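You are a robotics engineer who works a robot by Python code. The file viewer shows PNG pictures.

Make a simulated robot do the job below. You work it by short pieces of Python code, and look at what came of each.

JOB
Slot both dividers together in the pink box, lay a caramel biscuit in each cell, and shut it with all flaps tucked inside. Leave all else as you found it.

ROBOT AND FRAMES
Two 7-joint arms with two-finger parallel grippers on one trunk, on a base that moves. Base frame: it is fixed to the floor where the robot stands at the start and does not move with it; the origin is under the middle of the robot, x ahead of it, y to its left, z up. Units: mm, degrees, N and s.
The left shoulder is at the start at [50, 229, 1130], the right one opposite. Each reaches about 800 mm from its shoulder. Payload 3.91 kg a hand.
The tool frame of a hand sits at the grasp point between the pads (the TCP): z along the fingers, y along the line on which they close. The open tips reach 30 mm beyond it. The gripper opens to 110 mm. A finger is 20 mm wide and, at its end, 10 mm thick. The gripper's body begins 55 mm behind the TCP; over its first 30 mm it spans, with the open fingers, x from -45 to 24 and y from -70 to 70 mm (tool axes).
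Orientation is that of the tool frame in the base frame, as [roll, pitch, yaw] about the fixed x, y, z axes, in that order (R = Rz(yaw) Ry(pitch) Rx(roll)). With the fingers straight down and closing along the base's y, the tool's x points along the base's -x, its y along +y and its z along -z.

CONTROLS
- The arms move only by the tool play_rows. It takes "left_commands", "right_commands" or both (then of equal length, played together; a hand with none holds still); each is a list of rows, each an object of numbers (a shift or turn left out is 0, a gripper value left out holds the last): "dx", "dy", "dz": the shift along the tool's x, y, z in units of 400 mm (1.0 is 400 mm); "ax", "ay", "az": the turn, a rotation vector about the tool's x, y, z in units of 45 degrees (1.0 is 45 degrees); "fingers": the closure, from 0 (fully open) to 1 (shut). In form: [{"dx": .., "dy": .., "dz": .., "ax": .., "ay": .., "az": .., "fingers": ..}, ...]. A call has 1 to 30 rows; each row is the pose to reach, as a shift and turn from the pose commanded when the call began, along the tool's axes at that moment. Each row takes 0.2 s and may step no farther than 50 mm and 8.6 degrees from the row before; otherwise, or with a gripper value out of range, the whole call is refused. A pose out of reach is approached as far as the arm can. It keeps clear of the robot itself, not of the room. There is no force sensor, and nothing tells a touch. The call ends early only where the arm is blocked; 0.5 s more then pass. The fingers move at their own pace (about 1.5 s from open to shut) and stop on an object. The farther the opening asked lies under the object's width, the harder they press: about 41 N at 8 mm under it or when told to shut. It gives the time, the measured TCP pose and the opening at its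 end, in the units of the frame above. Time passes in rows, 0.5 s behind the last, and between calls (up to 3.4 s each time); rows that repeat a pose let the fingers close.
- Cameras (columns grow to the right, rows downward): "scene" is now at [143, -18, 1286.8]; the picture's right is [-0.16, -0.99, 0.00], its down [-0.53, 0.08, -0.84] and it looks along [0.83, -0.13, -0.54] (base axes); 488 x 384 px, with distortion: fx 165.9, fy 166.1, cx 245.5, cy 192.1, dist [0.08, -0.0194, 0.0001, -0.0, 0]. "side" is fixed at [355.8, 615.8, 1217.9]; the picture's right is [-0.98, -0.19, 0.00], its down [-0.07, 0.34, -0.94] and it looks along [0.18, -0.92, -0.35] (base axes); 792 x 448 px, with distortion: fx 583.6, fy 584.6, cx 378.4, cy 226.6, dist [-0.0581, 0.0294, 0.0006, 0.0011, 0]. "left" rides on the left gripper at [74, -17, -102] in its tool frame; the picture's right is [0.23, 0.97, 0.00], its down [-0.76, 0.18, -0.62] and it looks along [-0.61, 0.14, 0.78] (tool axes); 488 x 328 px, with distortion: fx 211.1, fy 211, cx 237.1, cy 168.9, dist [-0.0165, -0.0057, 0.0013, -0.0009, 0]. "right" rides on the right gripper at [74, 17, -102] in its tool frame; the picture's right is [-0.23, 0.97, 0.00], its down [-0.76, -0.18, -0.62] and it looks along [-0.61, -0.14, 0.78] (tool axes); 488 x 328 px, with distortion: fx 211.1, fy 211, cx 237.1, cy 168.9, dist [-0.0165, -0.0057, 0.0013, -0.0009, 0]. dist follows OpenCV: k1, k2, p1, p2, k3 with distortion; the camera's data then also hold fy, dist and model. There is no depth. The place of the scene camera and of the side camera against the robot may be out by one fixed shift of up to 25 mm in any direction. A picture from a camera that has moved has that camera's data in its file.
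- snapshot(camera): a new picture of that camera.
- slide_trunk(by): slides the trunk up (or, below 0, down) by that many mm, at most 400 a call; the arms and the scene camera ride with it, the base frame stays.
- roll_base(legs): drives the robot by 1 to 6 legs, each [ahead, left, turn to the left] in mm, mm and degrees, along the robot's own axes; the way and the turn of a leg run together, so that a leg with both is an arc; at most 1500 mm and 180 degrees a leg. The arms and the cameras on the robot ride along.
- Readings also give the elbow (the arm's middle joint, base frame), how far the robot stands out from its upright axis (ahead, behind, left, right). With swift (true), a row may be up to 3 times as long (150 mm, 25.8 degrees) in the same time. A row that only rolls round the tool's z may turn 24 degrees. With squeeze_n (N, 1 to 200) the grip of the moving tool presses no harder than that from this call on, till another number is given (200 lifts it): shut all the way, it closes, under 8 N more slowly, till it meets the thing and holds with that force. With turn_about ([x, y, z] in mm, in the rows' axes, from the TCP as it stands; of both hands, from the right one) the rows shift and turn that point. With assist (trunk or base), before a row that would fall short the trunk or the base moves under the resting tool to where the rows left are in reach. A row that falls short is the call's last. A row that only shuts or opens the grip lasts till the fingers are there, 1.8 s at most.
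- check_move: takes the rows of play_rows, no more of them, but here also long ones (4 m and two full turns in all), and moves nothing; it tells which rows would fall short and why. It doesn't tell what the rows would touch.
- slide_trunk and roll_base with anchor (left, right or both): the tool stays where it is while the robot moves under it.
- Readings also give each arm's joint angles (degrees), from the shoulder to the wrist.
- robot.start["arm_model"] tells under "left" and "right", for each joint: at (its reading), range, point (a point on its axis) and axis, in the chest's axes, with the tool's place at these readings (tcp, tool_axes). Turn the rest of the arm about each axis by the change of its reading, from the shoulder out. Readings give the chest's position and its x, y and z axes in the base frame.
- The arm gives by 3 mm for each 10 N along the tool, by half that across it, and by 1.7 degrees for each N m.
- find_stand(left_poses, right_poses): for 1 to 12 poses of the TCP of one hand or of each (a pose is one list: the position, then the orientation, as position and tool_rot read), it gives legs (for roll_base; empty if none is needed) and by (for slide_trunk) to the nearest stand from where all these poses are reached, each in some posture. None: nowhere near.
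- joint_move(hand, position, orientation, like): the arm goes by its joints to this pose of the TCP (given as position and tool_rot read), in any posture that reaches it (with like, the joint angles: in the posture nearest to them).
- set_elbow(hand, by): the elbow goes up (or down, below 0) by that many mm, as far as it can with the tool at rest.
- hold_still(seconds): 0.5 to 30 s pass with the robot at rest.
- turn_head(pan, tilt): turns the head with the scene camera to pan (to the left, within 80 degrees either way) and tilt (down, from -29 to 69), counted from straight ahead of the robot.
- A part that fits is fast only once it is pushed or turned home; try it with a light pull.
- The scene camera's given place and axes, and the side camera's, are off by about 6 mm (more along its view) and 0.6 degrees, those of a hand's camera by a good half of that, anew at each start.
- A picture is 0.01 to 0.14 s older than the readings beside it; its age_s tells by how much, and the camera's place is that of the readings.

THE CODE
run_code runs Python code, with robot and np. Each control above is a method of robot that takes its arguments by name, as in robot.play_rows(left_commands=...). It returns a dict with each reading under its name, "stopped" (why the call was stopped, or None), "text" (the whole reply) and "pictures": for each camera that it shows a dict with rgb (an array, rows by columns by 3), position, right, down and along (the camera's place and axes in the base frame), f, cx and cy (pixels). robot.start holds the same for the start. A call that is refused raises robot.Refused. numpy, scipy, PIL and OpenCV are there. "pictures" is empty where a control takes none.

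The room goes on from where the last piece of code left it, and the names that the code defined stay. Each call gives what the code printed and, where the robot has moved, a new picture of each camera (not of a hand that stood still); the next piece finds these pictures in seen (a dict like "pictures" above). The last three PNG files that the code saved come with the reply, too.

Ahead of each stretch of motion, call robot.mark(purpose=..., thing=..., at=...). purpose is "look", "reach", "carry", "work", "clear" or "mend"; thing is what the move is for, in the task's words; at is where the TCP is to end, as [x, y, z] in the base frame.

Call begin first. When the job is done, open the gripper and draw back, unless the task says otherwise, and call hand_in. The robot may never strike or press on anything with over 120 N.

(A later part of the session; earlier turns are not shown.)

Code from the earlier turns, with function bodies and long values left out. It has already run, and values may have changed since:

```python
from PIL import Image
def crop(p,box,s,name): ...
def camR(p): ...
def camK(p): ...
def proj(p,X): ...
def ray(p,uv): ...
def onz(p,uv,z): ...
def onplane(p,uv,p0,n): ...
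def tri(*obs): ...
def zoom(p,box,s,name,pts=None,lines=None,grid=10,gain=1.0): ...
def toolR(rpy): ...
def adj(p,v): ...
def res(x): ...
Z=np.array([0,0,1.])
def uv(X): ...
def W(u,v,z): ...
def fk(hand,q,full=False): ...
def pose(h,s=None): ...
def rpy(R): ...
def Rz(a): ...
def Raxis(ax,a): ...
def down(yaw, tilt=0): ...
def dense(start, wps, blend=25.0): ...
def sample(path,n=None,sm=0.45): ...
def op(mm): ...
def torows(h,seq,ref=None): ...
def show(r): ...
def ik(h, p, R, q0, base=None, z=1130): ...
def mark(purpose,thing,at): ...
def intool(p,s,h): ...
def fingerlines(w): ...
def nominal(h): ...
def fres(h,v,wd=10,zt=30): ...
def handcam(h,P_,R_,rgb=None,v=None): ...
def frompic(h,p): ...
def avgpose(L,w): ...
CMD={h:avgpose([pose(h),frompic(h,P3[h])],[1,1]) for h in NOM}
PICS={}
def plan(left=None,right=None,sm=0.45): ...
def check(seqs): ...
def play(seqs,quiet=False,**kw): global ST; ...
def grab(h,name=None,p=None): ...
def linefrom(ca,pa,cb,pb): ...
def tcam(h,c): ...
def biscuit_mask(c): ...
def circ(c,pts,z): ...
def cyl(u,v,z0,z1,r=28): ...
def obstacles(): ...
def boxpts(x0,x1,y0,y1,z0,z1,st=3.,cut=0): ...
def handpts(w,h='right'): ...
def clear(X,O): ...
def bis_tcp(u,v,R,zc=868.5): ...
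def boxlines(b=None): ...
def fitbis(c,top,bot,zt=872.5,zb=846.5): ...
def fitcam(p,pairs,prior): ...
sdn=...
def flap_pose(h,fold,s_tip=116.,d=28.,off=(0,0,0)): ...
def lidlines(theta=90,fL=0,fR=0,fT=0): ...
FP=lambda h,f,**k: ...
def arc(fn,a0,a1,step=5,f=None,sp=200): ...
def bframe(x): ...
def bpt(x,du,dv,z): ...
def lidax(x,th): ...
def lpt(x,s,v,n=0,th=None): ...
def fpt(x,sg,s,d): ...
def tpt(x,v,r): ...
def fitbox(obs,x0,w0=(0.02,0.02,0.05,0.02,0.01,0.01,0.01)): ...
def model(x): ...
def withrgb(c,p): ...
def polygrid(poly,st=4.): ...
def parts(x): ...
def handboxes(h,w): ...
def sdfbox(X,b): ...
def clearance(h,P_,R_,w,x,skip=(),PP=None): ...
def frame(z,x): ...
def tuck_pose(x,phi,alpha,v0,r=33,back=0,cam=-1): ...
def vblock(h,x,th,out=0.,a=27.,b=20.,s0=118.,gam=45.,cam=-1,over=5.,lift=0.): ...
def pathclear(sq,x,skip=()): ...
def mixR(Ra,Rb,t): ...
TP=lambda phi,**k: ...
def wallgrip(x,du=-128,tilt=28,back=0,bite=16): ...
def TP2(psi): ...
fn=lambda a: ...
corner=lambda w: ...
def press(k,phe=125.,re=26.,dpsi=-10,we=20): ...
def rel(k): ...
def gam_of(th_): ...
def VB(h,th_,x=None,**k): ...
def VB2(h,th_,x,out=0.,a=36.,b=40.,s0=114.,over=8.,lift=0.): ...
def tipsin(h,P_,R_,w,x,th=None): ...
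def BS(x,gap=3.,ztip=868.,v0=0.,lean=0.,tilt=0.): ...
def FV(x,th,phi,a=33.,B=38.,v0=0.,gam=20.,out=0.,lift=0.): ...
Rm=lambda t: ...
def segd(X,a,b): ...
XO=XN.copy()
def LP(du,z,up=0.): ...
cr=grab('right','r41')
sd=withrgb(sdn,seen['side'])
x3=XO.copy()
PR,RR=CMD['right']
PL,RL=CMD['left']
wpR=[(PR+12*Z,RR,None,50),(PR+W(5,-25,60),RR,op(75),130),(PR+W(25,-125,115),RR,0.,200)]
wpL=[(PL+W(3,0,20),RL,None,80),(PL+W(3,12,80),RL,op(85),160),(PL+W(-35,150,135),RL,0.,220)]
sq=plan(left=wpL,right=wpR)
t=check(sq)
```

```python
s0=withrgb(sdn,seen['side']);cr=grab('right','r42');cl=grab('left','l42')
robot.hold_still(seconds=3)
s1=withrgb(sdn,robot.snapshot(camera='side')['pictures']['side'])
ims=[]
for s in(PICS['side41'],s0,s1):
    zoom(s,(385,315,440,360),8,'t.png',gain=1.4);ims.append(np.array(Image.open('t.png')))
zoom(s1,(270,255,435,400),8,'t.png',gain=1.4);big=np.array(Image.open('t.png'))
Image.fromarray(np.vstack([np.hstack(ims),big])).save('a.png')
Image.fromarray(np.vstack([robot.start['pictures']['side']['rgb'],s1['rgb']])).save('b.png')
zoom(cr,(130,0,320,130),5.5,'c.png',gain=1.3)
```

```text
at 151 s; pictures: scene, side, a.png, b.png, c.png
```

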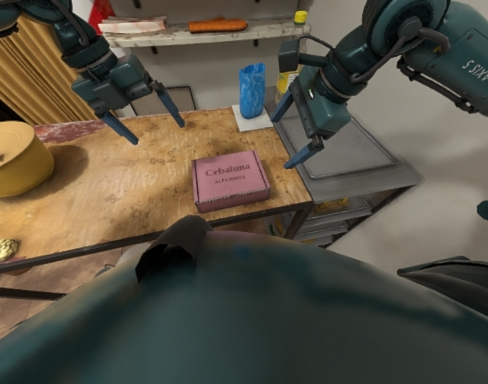

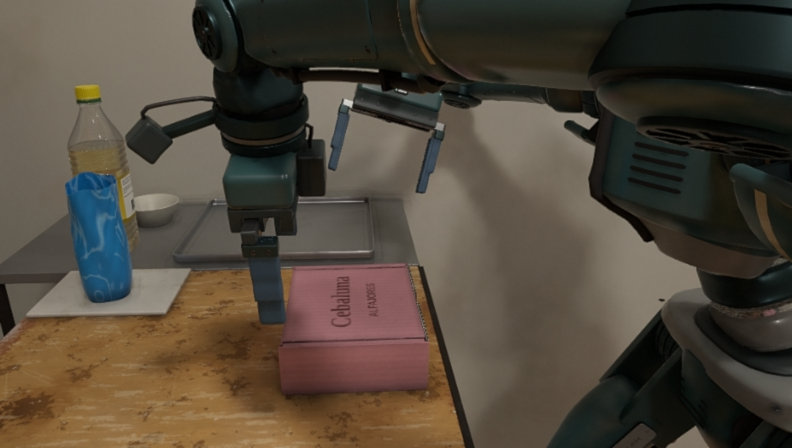

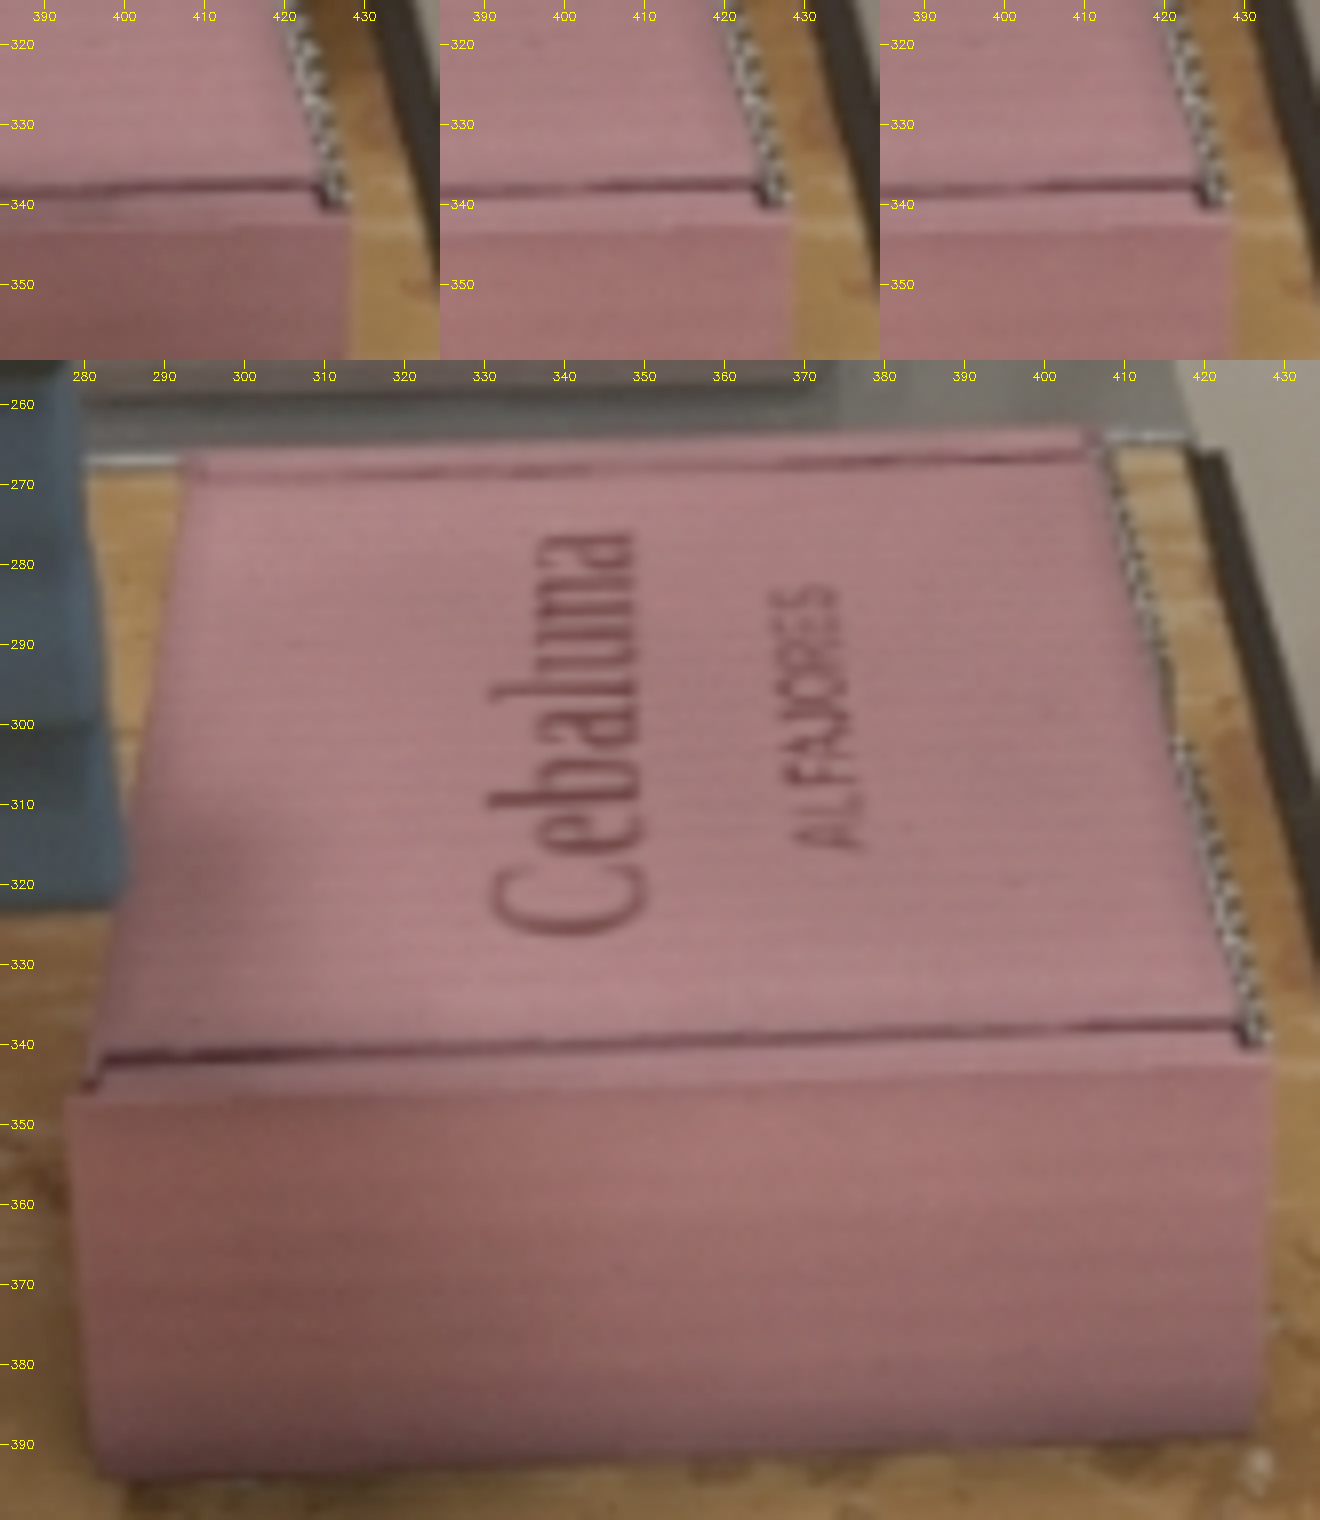

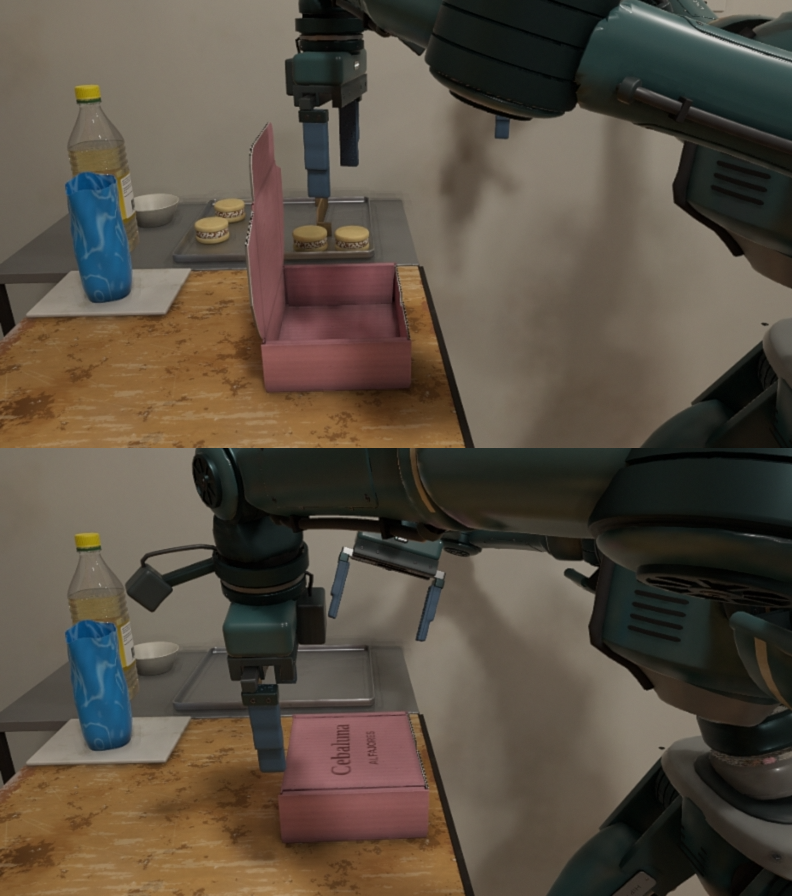

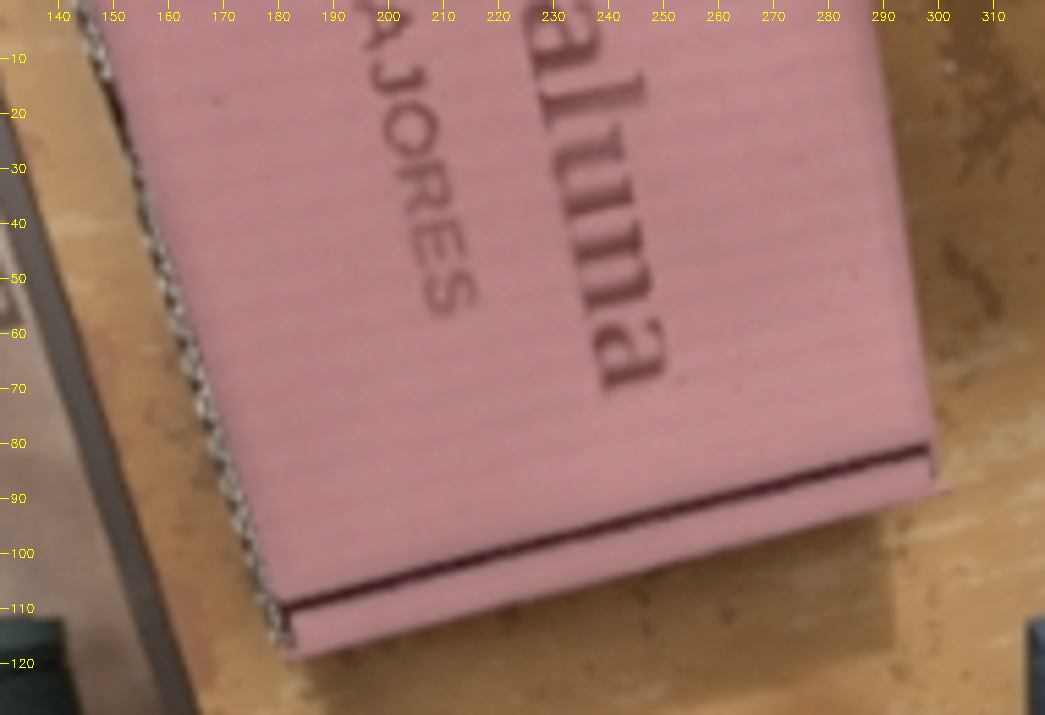

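Request:
hand_in()

```text
Handed in.
```

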